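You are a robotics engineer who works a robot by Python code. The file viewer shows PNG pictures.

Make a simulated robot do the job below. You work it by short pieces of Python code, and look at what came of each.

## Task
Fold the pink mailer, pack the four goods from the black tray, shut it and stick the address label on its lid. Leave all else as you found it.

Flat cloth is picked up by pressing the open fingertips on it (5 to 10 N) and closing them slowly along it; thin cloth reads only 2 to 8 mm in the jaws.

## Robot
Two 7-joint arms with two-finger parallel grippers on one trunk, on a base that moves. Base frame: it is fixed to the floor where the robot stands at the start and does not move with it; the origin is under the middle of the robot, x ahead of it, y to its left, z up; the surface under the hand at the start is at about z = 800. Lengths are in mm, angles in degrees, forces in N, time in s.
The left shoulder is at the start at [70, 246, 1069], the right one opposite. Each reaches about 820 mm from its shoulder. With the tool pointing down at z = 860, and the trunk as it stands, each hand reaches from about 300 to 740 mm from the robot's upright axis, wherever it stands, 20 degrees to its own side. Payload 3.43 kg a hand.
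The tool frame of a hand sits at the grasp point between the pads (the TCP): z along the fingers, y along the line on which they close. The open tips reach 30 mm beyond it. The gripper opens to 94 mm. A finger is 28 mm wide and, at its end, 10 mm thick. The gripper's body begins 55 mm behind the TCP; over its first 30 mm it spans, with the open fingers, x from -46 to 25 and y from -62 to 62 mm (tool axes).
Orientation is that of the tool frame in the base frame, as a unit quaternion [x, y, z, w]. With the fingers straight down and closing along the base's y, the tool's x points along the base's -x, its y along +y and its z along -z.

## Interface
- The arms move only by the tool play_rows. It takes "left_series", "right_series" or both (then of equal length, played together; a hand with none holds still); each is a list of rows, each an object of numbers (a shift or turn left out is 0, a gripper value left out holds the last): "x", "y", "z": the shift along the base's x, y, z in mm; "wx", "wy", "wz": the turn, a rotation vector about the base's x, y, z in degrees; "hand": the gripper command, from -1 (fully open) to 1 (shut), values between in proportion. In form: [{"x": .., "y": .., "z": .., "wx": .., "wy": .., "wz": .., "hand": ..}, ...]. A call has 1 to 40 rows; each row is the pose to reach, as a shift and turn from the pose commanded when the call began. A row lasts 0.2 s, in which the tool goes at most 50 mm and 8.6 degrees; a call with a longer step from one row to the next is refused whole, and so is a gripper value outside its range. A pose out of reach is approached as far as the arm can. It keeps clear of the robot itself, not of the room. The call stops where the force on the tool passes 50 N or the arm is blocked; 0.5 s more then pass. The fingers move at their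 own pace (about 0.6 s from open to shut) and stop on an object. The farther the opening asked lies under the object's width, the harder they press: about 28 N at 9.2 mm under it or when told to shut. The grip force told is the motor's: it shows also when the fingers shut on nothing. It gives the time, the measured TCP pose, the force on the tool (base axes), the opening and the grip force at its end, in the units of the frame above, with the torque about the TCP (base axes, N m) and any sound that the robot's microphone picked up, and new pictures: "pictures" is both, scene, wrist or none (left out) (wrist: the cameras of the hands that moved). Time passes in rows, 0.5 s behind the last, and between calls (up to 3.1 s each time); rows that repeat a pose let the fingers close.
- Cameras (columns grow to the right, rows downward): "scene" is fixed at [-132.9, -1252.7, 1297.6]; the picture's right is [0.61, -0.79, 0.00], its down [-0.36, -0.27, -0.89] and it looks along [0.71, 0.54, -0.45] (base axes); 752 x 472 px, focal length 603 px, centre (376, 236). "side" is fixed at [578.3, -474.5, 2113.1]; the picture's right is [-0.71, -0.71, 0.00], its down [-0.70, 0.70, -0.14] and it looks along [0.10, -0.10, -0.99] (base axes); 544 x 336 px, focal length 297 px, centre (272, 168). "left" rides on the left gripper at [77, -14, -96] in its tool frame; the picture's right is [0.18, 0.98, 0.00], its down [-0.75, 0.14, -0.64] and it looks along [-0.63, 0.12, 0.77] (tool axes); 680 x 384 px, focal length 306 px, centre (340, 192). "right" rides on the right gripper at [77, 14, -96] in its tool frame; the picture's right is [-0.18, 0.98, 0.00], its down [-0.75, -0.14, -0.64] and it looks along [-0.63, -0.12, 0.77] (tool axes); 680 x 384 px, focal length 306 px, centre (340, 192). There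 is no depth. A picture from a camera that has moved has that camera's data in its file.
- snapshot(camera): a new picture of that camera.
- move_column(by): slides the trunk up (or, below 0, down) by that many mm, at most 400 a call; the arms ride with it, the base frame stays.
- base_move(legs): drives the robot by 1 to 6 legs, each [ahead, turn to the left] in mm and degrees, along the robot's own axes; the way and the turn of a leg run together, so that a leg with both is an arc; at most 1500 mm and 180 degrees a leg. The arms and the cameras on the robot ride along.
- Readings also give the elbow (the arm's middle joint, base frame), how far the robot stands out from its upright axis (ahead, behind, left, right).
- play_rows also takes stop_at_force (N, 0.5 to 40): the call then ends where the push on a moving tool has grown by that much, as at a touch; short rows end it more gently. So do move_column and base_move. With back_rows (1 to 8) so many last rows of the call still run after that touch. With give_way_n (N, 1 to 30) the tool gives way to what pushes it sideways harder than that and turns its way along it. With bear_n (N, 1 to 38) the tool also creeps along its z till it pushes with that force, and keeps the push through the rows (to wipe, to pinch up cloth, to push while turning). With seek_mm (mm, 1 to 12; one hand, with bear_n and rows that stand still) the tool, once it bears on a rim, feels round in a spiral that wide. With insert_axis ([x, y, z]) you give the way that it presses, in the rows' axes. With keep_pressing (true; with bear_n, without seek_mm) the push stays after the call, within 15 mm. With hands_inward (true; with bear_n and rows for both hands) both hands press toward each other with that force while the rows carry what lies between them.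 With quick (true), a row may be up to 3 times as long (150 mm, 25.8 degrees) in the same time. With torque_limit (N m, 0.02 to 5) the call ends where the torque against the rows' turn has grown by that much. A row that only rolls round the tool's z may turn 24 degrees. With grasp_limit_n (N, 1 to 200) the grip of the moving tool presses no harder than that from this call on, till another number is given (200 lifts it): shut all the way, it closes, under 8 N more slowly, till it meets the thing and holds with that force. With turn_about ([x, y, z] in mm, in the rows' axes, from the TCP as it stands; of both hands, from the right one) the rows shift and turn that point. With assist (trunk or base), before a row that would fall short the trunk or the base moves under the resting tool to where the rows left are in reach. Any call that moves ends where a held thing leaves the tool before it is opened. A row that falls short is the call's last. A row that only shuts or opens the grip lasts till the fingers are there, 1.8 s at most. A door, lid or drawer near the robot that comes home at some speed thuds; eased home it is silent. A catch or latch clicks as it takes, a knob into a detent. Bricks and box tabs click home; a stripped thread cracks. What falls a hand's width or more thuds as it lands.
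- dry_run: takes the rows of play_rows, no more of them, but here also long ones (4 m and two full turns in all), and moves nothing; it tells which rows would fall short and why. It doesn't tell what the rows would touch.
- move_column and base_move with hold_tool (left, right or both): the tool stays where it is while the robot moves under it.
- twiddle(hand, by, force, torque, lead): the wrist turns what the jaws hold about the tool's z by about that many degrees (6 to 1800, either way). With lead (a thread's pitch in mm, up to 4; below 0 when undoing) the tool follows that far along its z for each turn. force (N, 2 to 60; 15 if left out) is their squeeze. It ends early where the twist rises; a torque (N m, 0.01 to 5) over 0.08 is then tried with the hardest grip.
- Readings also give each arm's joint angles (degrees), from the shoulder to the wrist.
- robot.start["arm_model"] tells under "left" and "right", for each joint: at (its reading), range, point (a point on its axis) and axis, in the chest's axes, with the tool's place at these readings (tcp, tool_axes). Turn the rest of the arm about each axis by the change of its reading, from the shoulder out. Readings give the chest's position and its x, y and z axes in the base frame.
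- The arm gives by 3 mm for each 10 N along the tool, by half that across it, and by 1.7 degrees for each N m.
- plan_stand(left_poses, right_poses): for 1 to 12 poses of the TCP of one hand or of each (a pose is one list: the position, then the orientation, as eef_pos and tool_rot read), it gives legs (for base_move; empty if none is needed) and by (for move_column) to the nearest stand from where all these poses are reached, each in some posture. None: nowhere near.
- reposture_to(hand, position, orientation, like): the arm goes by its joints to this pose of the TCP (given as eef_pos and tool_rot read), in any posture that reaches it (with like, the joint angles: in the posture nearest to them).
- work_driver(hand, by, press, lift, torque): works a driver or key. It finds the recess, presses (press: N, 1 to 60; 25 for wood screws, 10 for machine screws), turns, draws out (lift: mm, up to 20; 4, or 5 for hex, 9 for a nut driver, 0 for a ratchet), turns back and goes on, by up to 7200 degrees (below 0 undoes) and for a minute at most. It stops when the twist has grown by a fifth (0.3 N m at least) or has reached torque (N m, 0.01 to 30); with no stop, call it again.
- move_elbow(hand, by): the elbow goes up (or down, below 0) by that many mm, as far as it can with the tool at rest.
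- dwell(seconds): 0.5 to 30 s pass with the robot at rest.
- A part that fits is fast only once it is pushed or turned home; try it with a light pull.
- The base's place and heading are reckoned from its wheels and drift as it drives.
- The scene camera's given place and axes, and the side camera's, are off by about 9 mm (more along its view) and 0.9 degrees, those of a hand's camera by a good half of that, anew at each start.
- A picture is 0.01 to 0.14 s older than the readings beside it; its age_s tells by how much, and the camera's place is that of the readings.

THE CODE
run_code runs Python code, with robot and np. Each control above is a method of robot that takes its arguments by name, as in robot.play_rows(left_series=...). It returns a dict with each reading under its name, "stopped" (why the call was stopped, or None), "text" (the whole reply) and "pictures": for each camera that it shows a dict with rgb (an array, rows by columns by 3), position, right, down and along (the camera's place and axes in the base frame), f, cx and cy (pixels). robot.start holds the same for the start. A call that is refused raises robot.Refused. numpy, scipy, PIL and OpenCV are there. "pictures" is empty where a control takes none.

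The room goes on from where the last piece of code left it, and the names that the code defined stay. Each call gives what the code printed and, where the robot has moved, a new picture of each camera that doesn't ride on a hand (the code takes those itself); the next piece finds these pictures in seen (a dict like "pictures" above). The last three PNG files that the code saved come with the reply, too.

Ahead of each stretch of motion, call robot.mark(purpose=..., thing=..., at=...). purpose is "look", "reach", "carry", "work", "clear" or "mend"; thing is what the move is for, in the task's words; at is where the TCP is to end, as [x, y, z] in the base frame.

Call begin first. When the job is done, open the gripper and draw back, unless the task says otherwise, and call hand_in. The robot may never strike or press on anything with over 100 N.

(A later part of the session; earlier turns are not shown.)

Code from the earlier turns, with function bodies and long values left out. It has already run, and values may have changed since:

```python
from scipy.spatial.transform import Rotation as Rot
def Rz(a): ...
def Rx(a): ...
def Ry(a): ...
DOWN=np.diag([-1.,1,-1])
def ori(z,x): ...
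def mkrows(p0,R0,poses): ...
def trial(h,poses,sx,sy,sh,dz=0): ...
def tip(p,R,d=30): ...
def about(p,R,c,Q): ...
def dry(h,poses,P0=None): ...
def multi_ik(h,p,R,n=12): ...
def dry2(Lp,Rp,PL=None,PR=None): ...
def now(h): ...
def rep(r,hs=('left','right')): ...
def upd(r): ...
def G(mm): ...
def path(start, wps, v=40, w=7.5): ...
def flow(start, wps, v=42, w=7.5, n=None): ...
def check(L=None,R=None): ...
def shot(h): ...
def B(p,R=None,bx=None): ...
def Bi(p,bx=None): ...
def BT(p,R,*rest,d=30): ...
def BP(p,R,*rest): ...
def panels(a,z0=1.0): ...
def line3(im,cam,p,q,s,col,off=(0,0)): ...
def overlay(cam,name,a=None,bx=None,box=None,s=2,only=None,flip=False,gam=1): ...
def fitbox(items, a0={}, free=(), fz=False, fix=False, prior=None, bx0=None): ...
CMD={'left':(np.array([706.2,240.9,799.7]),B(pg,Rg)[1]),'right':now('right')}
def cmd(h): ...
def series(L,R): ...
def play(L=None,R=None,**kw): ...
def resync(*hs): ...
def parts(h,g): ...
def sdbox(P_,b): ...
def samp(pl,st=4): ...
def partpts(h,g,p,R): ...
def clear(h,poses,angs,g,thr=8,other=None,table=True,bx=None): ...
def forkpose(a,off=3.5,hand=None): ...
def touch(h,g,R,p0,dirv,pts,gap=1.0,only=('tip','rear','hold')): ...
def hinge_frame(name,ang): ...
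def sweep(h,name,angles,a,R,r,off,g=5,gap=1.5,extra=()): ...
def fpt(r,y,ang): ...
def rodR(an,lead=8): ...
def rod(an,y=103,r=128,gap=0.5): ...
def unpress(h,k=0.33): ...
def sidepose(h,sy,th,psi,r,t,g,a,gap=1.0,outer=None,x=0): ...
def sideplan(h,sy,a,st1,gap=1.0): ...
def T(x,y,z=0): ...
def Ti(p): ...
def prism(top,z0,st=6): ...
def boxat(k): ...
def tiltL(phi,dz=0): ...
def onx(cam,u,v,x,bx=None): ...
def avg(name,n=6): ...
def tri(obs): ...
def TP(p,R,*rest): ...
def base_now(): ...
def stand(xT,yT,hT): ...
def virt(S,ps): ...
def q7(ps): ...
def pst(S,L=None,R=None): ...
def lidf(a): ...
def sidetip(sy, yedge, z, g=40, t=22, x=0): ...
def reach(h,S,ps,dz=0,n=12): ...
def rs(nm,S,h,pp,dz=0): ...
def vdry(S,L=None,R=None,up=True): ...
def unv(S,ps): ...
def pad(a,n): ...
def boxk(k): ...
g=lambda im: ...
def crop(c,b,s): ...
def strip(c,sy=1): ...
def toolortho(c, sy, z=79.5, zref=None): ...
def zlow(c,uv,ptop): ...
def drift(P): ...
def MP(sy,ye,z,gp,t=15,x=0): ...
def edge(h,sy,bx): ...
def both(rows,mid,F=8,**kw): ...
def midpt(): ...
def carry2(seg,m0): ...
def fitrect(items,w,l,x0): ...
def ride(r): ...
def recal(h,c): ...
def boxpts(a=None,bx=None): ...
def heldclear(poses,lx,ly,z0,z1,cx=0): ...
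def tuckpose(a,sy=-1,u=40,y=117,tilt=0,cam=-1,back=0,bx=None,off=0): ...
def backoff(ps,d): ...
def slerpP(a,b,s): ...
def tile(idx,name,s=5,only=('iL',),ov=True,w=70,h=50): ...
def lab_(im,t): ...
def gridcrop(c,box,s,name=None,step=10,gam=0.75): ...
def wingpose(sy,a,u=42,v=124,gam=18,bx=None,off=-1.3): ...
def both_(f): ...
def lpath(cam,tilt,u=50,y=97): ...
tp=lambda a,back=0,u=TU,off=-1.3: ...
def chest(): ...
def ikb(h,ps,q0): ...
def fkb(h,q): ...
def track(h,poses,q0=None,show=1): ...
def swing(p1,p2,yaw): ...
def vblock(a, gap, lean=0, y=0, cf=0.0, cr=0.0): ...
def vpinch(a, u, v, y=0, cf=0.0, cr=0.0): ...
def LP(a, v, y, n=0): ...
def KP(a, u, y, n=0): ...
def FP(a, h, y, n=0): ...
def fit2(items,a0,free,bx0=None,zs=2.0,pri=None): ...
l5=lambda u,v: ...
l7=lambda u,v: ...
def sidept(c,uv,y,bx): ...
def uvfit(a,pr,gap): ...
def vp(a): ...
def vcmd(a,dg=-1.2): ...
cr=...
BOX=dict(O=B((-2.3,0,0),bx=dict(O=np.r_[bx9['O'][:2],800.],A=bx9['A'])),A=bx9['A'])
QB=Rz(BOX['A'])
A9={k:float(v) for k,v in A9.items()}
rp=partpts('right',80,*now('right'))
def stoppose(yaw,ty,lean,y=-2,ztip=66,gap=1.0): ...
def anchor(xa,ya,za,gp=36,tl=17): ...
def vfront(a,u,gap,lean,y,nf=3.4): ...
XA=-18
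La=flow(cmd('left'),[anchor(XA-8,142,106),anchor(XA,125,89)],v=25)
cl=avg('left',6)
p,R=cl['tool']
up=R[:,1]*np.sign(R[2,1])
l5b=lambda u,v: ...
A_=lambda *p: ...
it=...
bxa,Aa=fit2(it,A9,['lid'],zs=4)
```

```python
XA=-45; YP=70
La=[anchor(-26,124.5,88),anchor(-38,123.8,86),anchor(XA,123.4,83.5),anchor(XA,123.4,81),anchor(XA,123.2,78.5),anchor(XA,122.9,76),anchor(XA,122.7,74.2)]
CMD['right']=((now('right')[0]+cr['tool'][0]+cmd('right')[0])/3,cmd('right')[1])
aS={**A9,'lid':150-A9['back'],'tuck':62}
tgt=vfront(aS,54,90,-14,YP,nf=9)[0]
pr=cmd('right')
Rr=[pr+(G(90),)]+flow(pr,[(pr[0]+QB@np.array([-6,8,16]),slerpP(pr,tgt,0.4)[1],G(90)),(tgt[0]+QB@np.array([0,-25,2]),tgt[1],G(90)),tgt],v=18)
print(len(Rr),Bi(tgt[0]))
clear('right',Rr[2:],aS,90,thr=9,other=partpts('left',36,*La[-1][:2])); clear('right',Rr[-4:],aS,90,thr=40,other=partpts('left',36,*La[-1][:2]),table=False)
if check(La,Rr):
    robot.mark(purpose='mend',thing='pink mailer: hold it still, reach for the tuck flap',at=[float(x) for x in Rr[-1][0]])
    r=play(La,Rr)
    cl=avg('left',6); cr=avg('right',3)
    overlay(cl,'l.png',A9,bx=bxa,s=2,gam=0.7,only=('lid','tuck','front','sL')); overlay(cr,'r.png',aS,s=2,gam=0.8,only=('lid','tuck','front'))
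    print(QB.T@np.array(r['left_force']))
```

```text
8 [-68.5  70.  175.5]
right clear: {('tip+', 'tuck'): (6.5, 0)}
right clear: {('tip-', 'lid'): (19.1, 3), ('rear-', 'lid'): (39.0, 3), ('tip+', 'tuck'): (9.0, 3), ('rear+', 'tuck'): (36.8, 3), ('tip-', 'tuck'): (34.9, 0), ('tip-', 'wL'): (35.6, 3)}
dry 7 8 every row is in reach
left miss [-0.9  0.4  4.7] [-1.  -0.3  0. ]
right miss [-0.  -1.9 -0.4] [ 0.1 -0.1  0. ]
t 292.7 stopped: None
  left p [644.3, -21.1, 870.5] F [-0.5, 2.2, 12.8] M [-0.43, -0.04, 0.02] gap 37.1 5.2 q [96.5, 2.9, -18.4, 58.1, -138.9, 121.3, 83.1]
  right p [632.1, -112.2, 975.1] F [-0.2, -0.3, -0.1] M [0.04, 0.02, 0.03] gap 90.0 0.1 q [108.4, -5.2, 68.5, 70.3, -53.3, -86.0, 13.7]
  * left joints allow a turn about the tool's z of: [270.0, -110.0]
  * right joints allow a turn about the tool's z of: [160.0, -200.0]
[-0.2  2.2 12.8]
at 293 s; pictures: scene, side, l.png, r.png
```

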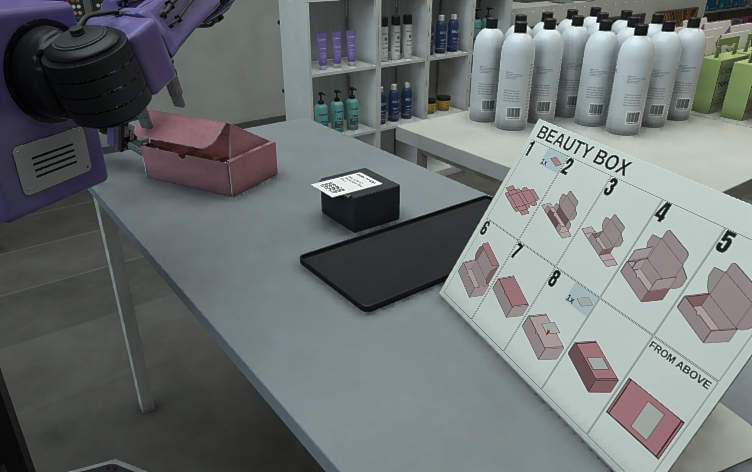

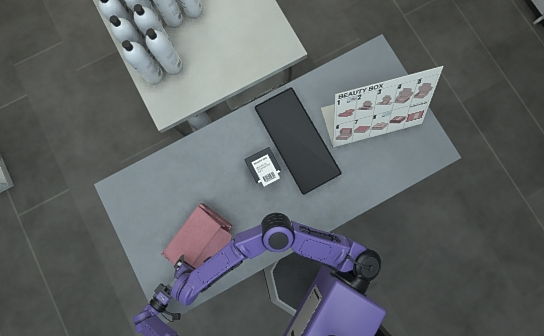

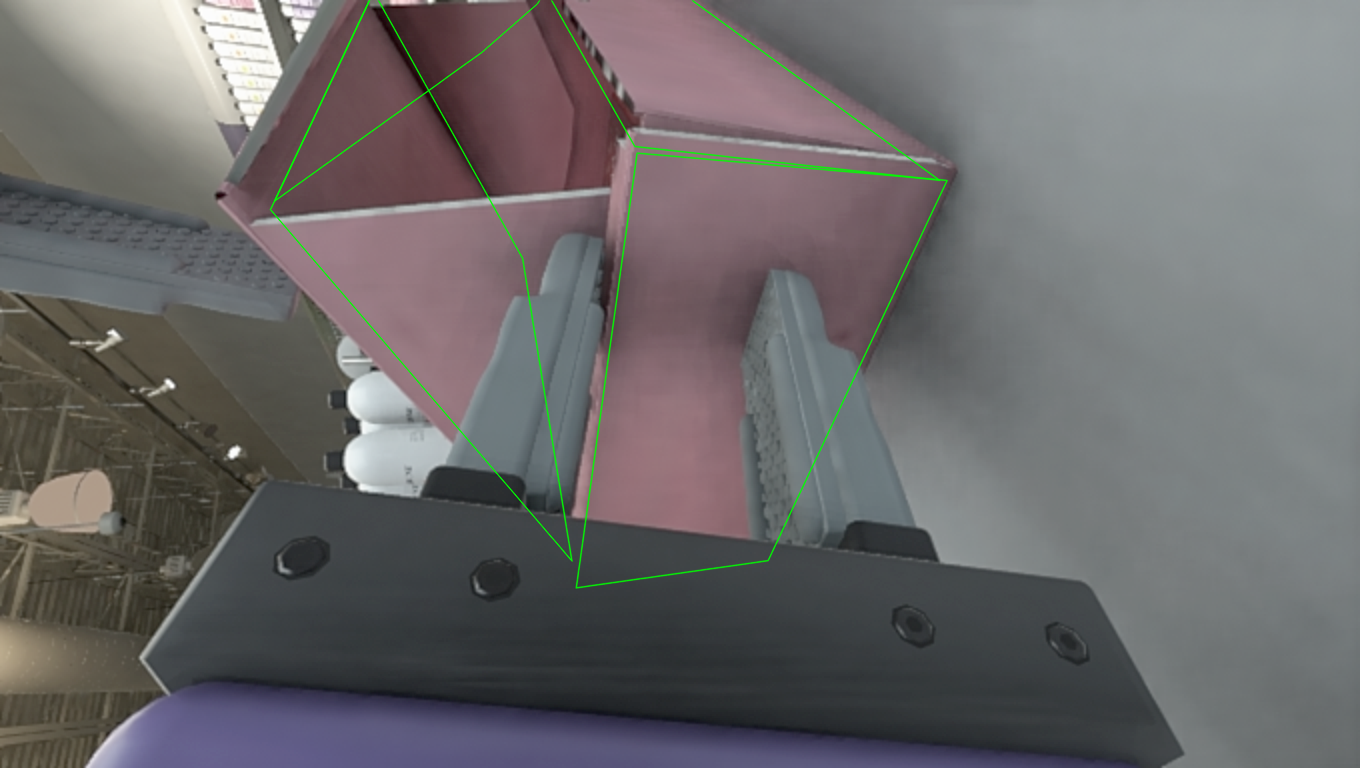

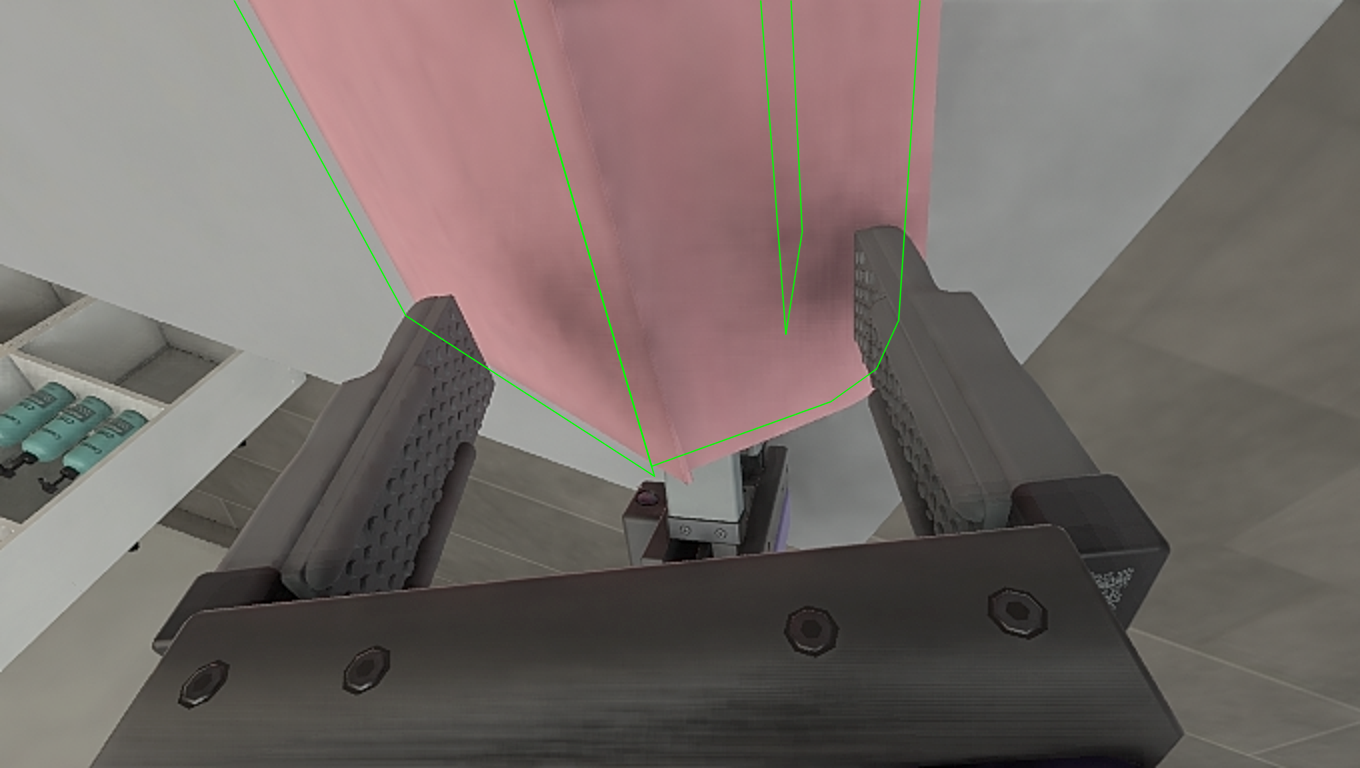

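```python
it=[(cl,(-80,128,79),(634/2,131/2)),(cl,(-80,126.5,0),(956/2,170/2)),(cl,lambda a:KP(a,0,110,1.3),(226/2,190/2)),(cl,lambda a:LP(a,148,115.3,0),(254/2,222/2),3),
    (cl,A_((-80,127,0.5),(80,127,0.5)),(867/2,368/2)),(cl,A_((-80,128,79),(80,128,79)),(584/2,516/2)),(cl,lambda a:(LP(a,148,115.3,0),LP(a,125,115.3,-69)),(608/2,191/2)),
    (cl,lambda a:(LP(a,0,116.6,1.5),LP(a,150,116.6,1.5)),(455/2,441/2)),(cl,lambda a:(KP(a,0,110,1.3),KP(a,50,110,1.3)),(352/2,0)),(cl,lambda a:FP(a,76.5,121,2.6),(636/2,111/2)),(cl,lambda a:(FP(a,76.5,121,2.6),FP(a,76.5,0,2.6)),(572/2,0))]
bxb,Ab=fit2(it,{**A9,'tuck':62},['lid','tuck','front'],zs=4,pri=dict(front=1))
print('t',Ab['lid']+Ab['back'])
cre=lambda a,y:KP(a,0,y,2.6)*.5+LP(a,155,y,2.6)*.5
itR=[(cr,lambda a:(cre(a,-50),cre(a,50)),(547/2,0)),(cr,lambda a:cre(a,114),(688/2,483/2)),(cr,lambda a:(KP(a,73,-50,2.6),KP(a,73,50,2.6)),(941/2,0)),(cr,lambda a:(KP(a,73,-50,2.6),KP(a,73,50,2.6)),(927/2,255/2)),
     (cr,lambda a:(LP(a,0,-50,2.6),LP(a,0,50,2.6)),(249/2,0),2),(cr,lambda a:(LP(a,0,-50,2.6),LP(a,0,50,2.6)),(413/2,302/2),2),(cr,lambda a:(KP(a,0,110,2.6),KP(a,50,110,2.6)),(868/2,396/2))]
bxr,Ar=fit2(itR,Ab,['lid','tuck'],zs=1.5,pri=dict(lid=0.4,tuck=1))
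print(Bi(now('right')[0]),Bi(cr['tool'][0]),Bi(cmd('right')[0]))
```

```text
box d [-6.3 -0.6 -1.8] dA -0.71 {'lid': 61.2, 'tuck': 66.3, 'front': 89.1}
[[1.0, 3.2], [0.2, -2.0], [0.0, -1.0], [0.5, 5.5], [-4.3], [-0.9], [-0.1], [1.8], [0.0], [0.9, -0.1], [0.6]]
t 150.54397251984284
box d [-4.7  4.9 -2.3] dA 1.8 {'lid': 60.9, 'tuck': 65.9}
[[0.2], [0.1, 0.6], [0.2], [-0.0], [-2.8], [-0.6], [0.7]]
[-68.7  68.1 175.1] [-68.7  68.4 174.7] [-68.5  70.  175.5]
at 293 s; pictures: none, as the robot has not moved
```

```python
BOXl=BOX; Ll=[anchor(XA,122.5,72.5),anchor(XA,122.4,71)]
BOXr=dict(O=B((0,70,0),bx=bxr)-QB@np.array([0,70,0]),A=BOX['A']); print(Bi(BOXr['O']))
Ar={k:float(v) for k,v in Ar.items()}
def at(t,th): return {**Ar,'lid':t-Ar['back'],'tuck':th}
def vf(t,th,u,lean,nf=3.0,gap=90):
    ps,info=vfront(at(t,th),u,gap,lean,YP-2,nf); return (ps[0]+BOXr['O']-BOX['O']+cmd_off,ps[1],ps[2]),info
cmd_off=cmd('right')[0]-cr['tool'][0]
plan=[(150.3,65.9,55,7),(150.3,65.9,55,3.5),(150.2,69,54.5,3),(150.1,74,54,3),(149.9,79.5,53.5,3),(149.7,85,53,3),(149.5,90.5,52.5,3),(149.3,96,52,3),(149.1,101,51.5,3),(149,104.5,51,3)]
R1=[]
for t,th,u,nf in plan:
    ps,info=vf(t,th,u,-14,nf); R1.append(ps); print(th,np.round(Bi(ps[0]),1),info)
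if check(Ll,R1):
    robot.mark(purpose='work',thing='pink mailer: tuck flap behind the front wall',at=[float(x) for x in R1[-1][0]])
    r=play(Ll,R1)
    for h in ('left','right'): print(h,QB.T@np.array(r[h+'_force']))
    cl=avg('left',6); cr=avg('right',3)
    overlay(cl,'l.png',at(149,104),bx=bxb,box=(80,0,500,290),s=3,gam=0.7,only=('lid','tuck','front','sL')); overlay(cr,'r.png',at(149,104),bx=bxr,s=2,gam=0.8,only=('lid','tuck','front'))
```

```text
[-6.9  4.9 -2.3]
65.9 [-73.6  74.5 167.5] (np.float64(118.8), np.float64(13.8), array([-103.2,  129. ]))
65.9 [-71.5  74.5 164.7] (np.float64(115.6), np.float64(12.4), array([-101.2,  126.1]))
69 [-69.   74.5 162.5] (np.float64(112.4), np.float64(11.5), array([-98.7, 123.9]))
74 [-65.6  74.5 159.4] (np.float64(107.9), np.float64(10.3), array([-95.3, 120.8]))
79.5 [-61.6  74.5 156.6] (np.float64(103.1), np.float64(9.6), array([-91.3, 118.1]))
85 [-57.3  74.5 154.2] (np.float64(98.2), np.float64(9.3), array([-87. , 115.7]))
90.5 [-52.8  74.5 152.3] (np.float64(93.3), np.float64(9.6), array([-82.5, 113.7]))
96 [-48.1  74.5 150.7] (np.float64(88.6), np.float64(10.3), array([-77.8, 112.1]))
101 [-43.8  74.5 149.7] (np.float64(84.4), np.float64(11.4), array([-73.4, 111.2]))
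104.5 [-40.6  74.5 149.3] (np.float64(81.5), np.float64(12.5), array([-70.3, 110.8]))
dry 2 10 every row is in reach
left miss [-1.8  2.   7.4] [-1.4 -0.4  0.1]
right miss [-1.6 -0.6 -0.7] [0.  0.3 0.1]
t 295.2 stopped: None
  left p [643.4, -19.8, 870.0] F [2.2, 3.3, 15.6] M [-0.56, -0.02, -0.01] gap 38.6 7.4 q [96.0, 3.1, -18.2, 57.5, -138.9, 121.5, 83.1]
  right p [657.6, -103.2, 948.6] F [-3.9, -0.3, 1.1] M [0.03, 0.18, 0.02] gap 90.6 1.6 q [103.8, -8.6, 66.7, 61.1, -54.2, -84.2, 7.8]
  * left joints allow a turn about the tool's z of: [270.0, -110.0]
  * right joints allow a turn about the tool's z of: [180.0, -190.0]
left [ 2.6  3.  15.6]
right [-3.9  0.2  1.1]
at 295 s; pictures: scene, side, l.png, r.png
```

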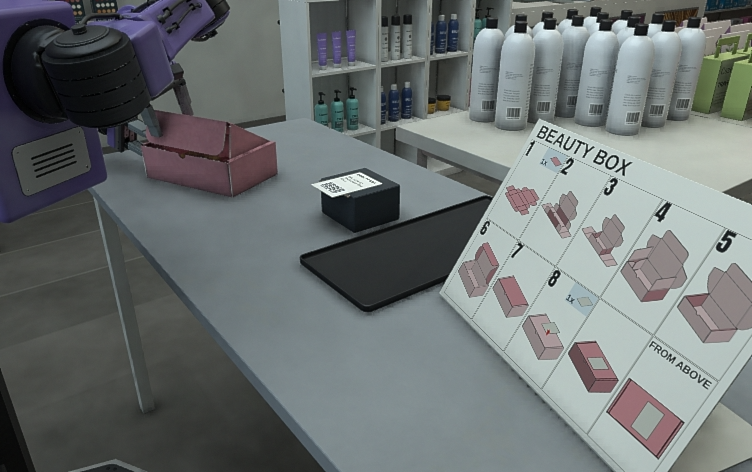

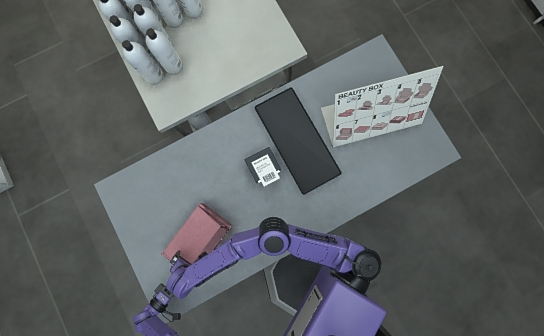

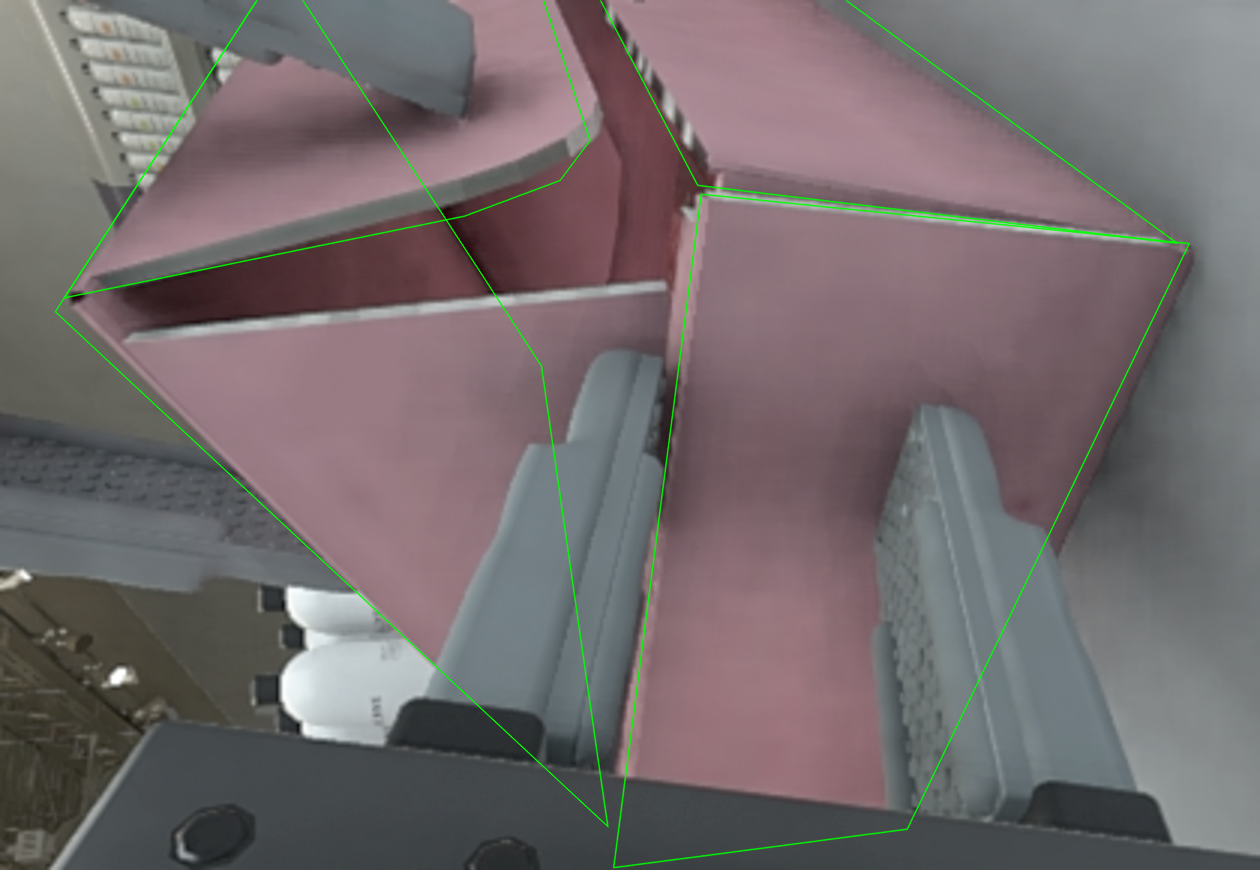

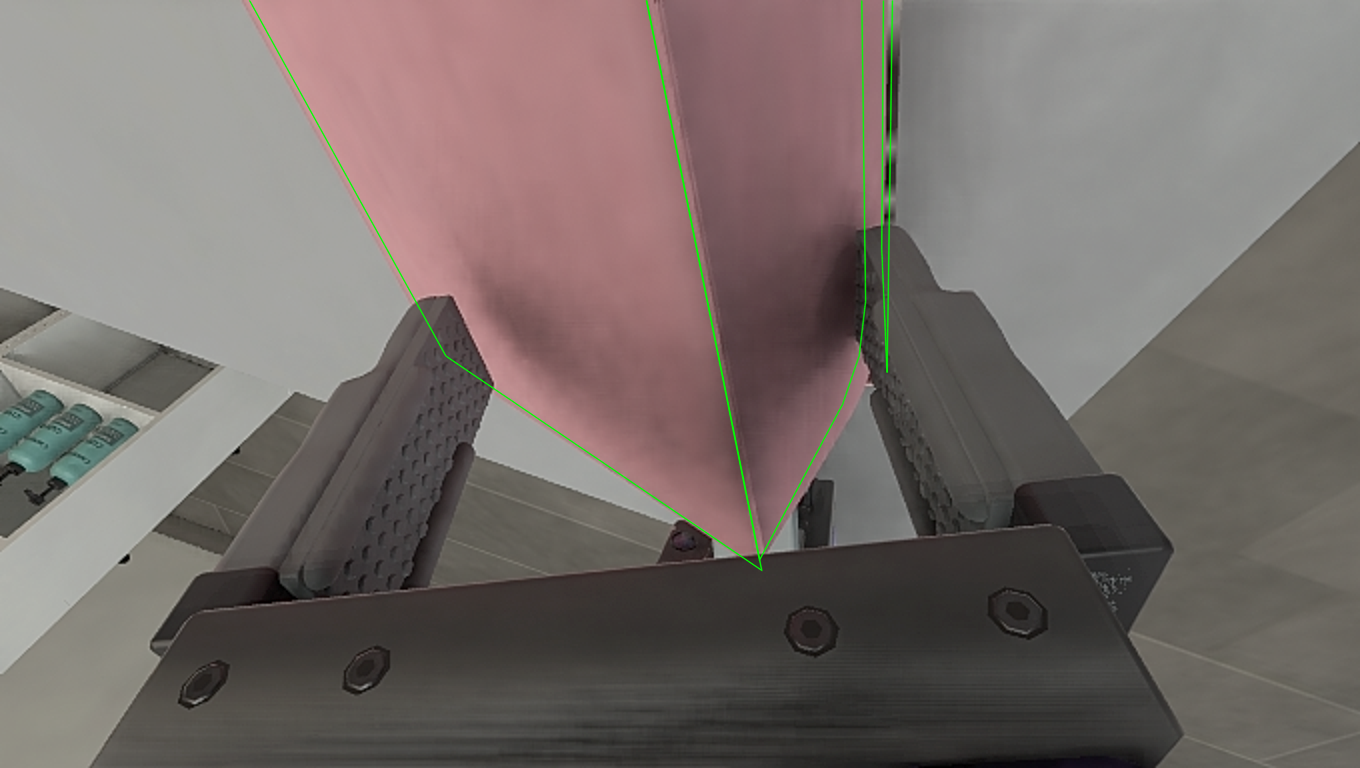

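```python
cl=avg('left',10); cr=avg('right',8); cs=avg('scene',6)
_=gridcrop(cl,(220,0,340,85),11,'l.png'); _=gridcrop(cs,(130,100,260,200),9,'s.png'); _=gridcrop(cr,(410,0,480,130),8,'r.png')
```

```text
at 295 s; pictures: l.png, s.png, r.png
```

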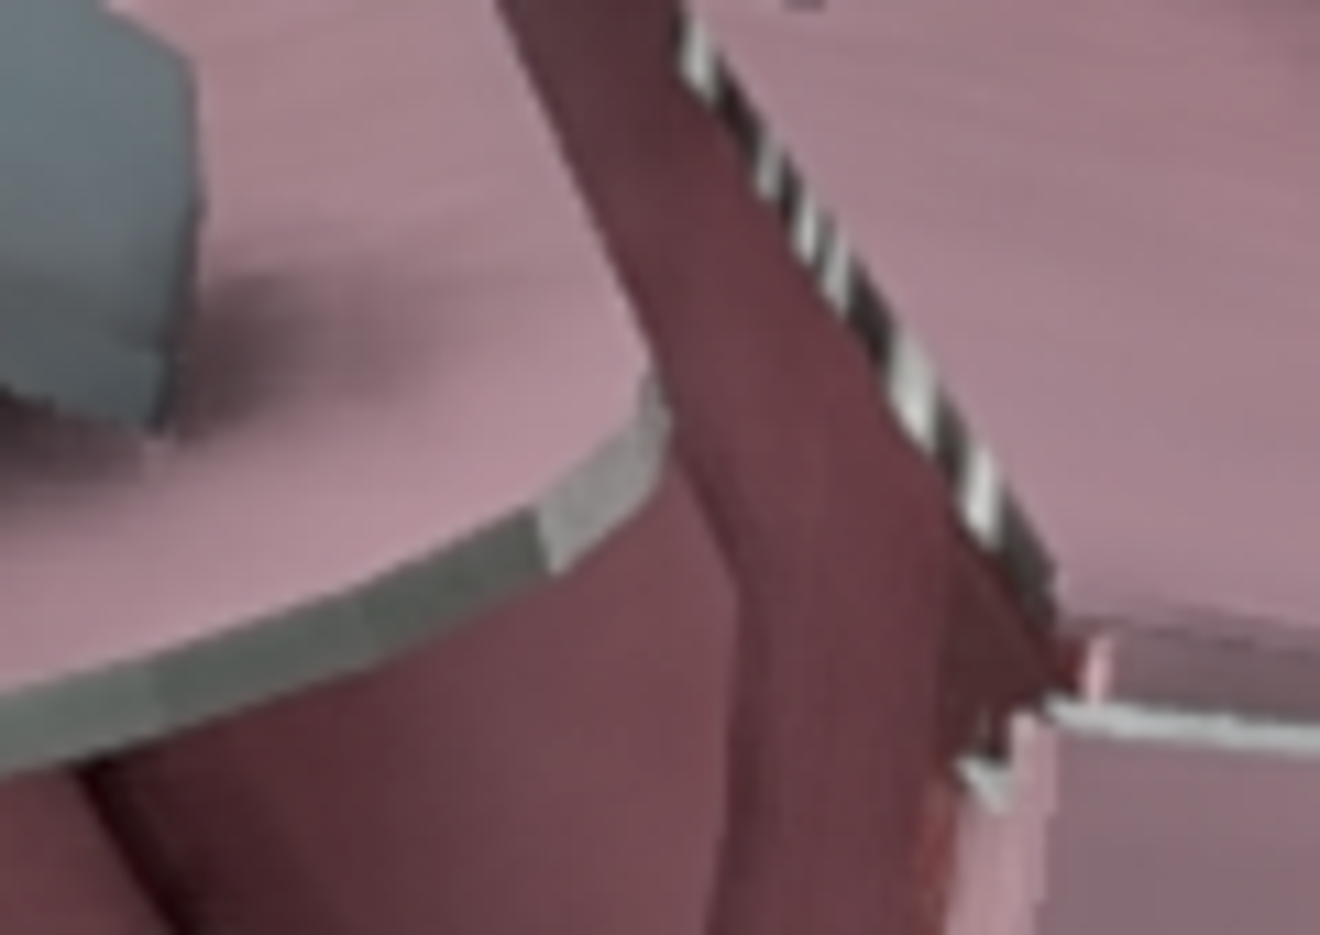

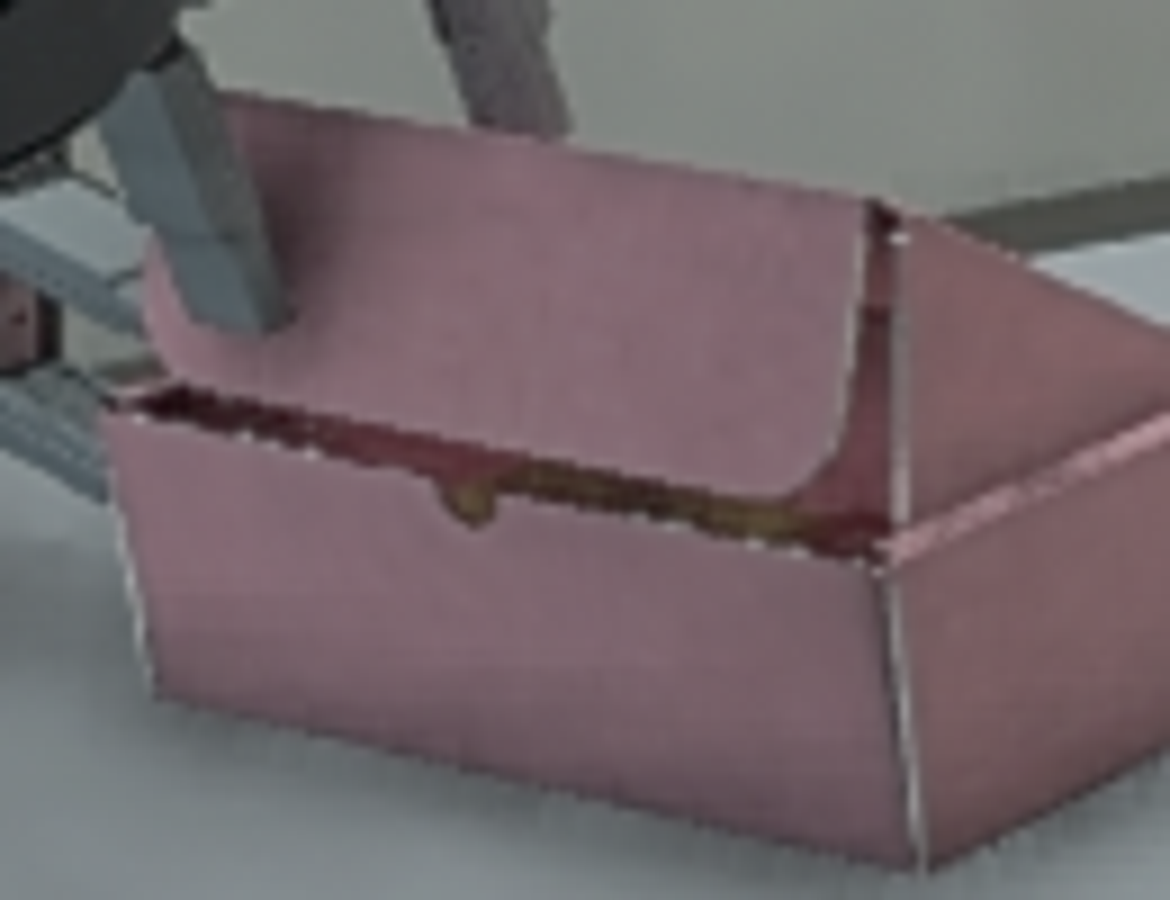

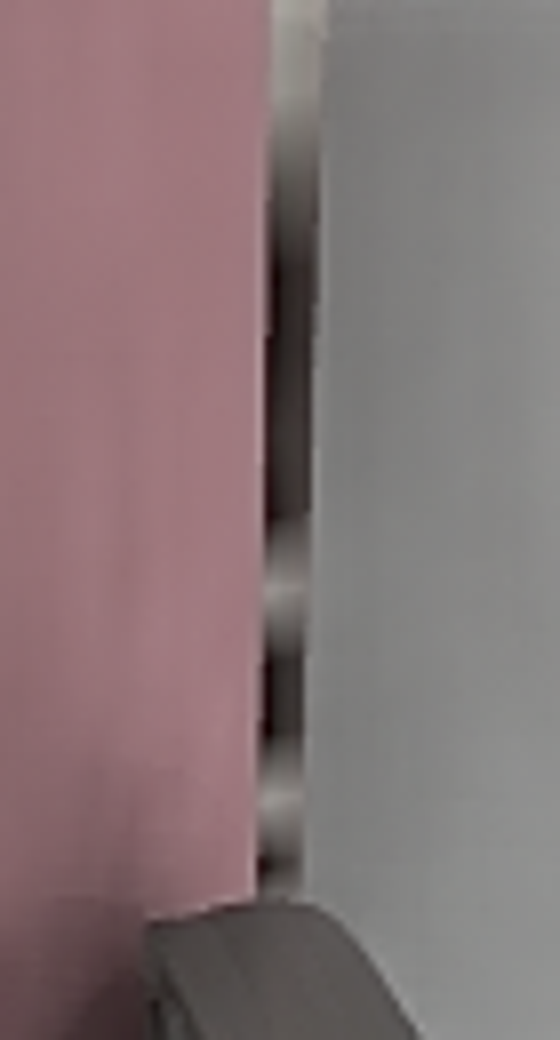

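```python
def lean_for(t,th,u,cl_):
    ls=np.arange(-25,10,0.1); c=[vf(t,th,u,l)[1][1] for l in ls]; return float(ls[np.argmin(np.abs(np.array(c)-cl_))])
plan=[(149,106,51,7),(149.2,107.3,51,2),(150.3,107.3,51,0),(152,107.3,51,-0.5),(154,107.2,51,-0.5),(155.8,106.5,50.5,-0.5),(157,105.5,50,-0.5)]
R1=[]
for t,th,u,c_ in plan:
    ln=lean_for(t,th,u,c_); ps,info=vf(t,th,u,ln); R1.append(ps); print(t,th,round(ln,1),np.round(Bi(ps[0]),1),info)
if check(None,R1):
    r=play(None,R1,stop_at_force=9)
    for h in ('left','right'): print(h,QB.T@np.array(r[h+'_force']))
    cl=avg('left',6); cr=avg('right',3)
    overlay(cl,'l.png',None,box=(80,0,500,290),s=3,gam=0.7); overlay(cr,'r.png',at(157,102),bx=bxr,s=2,gam=0.8,only=('lid','tuck','front'))
```

```text
149 106 -9.0 [-36.   74.5 145.6] (np.float64(74.9), np.float64(7.0), array([-69. , 110.3]))
149.2 107.3 -5.0 [-32.6  74.5 141.8] (np.float64(69.7), np.float64(2.1), array([-68. , 109.5]))
150.3 107.3 -4.5 [-32.8  74.5 138.6] (np.float64(68.3), np.float64(0.0), array([-68.6, 106.6]))
152 107.3 -5.8 [-34.3  74.5 135.2] (np.float64(67.9), np.float64(-0.5), array([-69.4, 102.2]))
154 107.2 -7.8 [-36.4  74.5 131.4] (np.float64(68.0), np.float64(-0.5), array([-70.2,  97. ]))
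155.8 106.5 -9.4 [-38.4  74.5 128.4] (np.float64(68.6), np.float64(-0.5), array([-71.2,  92.9]))
157 105.5 -10.4 [-40.1  74.5 126.6] (np.float64(69.4), np.float64(-0.4), array([-72.3,  90.4]))
dry 0 7 every row is in reach
right miss [ 0.8 -0.4  1.1] [ 0.2 -0.5  0.1]
t 297.3 stopped: None
  right p [660.5, -102.9, 927.7] F [-1.3, 1.9, 5.4] M [0.02, -0.26, 0.04] gap 91.0 3.5 q [98.9, -9.3, 68.1, 56.7, -55.0, -85.4, 5.5]
  * right joints allow a turn about the tool's z of: [180.0, -180.0]
left [ 2.4  2.1 16.2]
right [-1.1  2.   5.4]
at 297 s; pictures: scene, side, l.png, r.png
```

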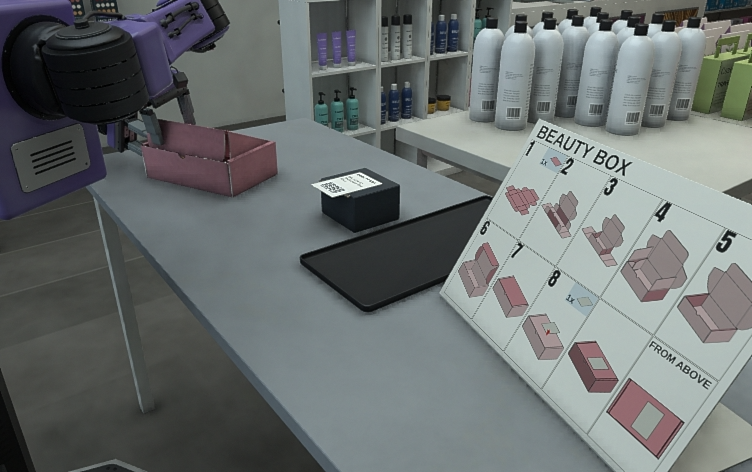

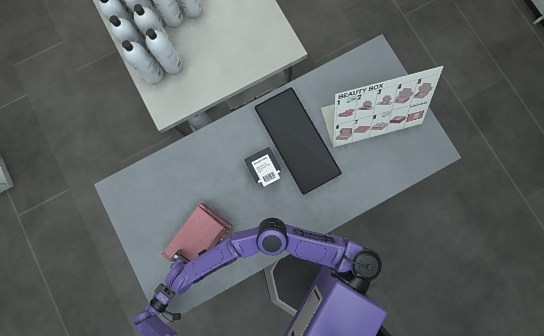

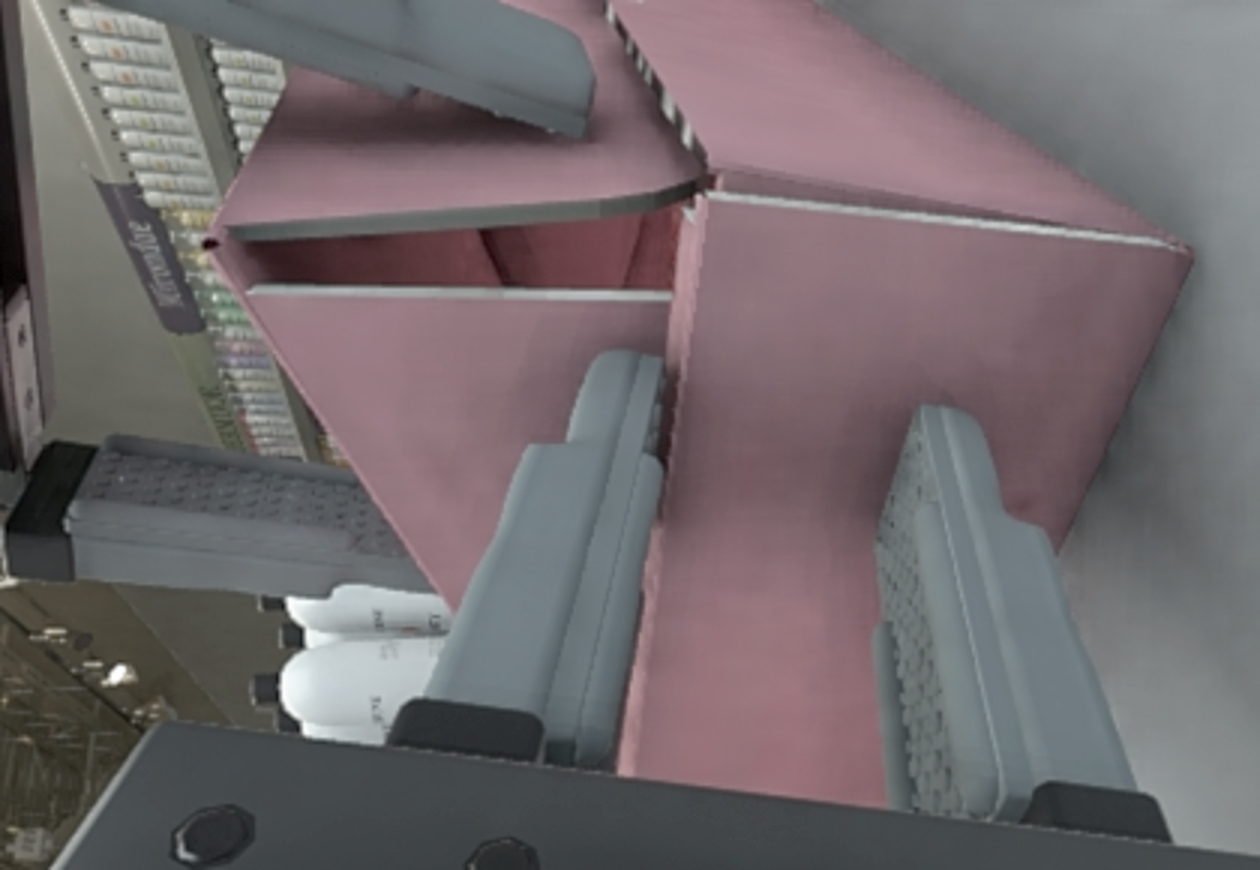

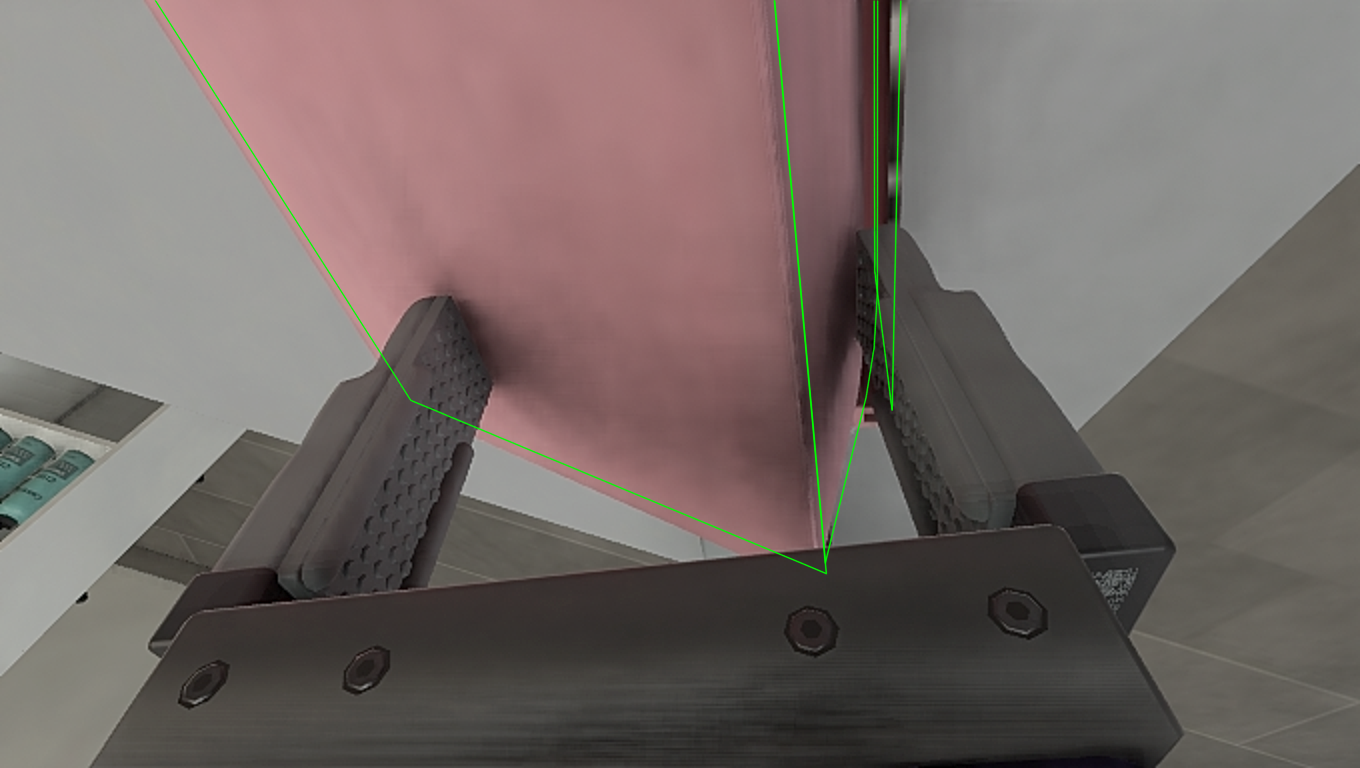

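```python
def vrear(t,v,lean,gap=94,nr=0.5):
    a=at(t,90); r_=LP(a,v,YP-2,nr); R=Ry(lean)@Rz(90)@DOWN; e=Ry(lean)@np.array([1.,0,0]); c=r_-e*gap/2
    ps=B(c-R[:,2]*30,R); return (ps[0]+BOXr['O']-BOX['O']+cmd_off,ps[1],G(gap)),np.round((r_-e*gap)[[0,2]],1)
R1=[]
for t,v,ln in ((158,71.5,-9),(161,73,-6),(165,74.5,-3),(169,76,0),(173,77,2),(176,77.5,3),(178.5,78,4),(180,78,4),(181.2,78,4)):
    ps,f_=vrear(t,v,ln); R1.append(ps); print(t,np.round(Bi(ps[0]),1),f_)
clear('right',R1[-1:],None,94,thr=30,other=partpts('left',38,*now('left')))
if check(None,R1):
    robot.mark(purpose='work',thing='pink mailer: shut the lid',at=[float(x) for x in R1[-1][0]])
    r=play(None,R1,stop_at_force=13)
    for h in ('left','right'): print(h,QB.T@np.array(r[h+'_force']))
    cl=avg('left',6); cr=avg('right',3); cs=avg('scene',4)
    overlay(cl,'l.png',None,box=(80,0,500,290),s=3,gam=0.7); overlay(cr,'r.png',None,s=2,gam=0.8); _=gridcrop(cs,(120,100,290,210),7,'s.png')
```

```text
158 [-44.   74.5 127.1] [-79.   91.5]
161 [-45.5  74.5 126.7] [-82.4  93.4]
165 [-47.1  74.5 124.8] [-85.8  93.8]
169 [-48.3  74.5 122.5] [-88.6  94. ]
173 [-49.1  74.5 119.1] [-90.4  92.2]
176 [-49.4  74.5 115.9] [-91.2  89.8]
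178.5 [-49.6  74.5 113.3] [-91.8  88.1]
180 [-49.6  74.5 111.3] [-91.8  86.1]
181.2 [-49.6  74.5 109.6] [-91.8  84.4]
right clear: {}
dry 0 9 every row is in reach
right miss [ 1.  -3.   2.8] [ 0.1 -0.7 -0.2]
t 299.4 stopped: None
  right p [651.3, -106.6, 912.4] F [2.6, 1.1, 4.6] M [0.08, -0.34, 0.04] gap 94.1 0.0 q [92.3, -14.4, 71.1, 40.2, -41.1, -97.3, -1.8]
  * right joints allow a turn about the tool's z of: [180.0, -180.0]
left [ 1.5  1.9 16.8]
right [2.7 0.8 4.6]
at 299 s; pictures: scene, side, l.png, r.png, s.png
```

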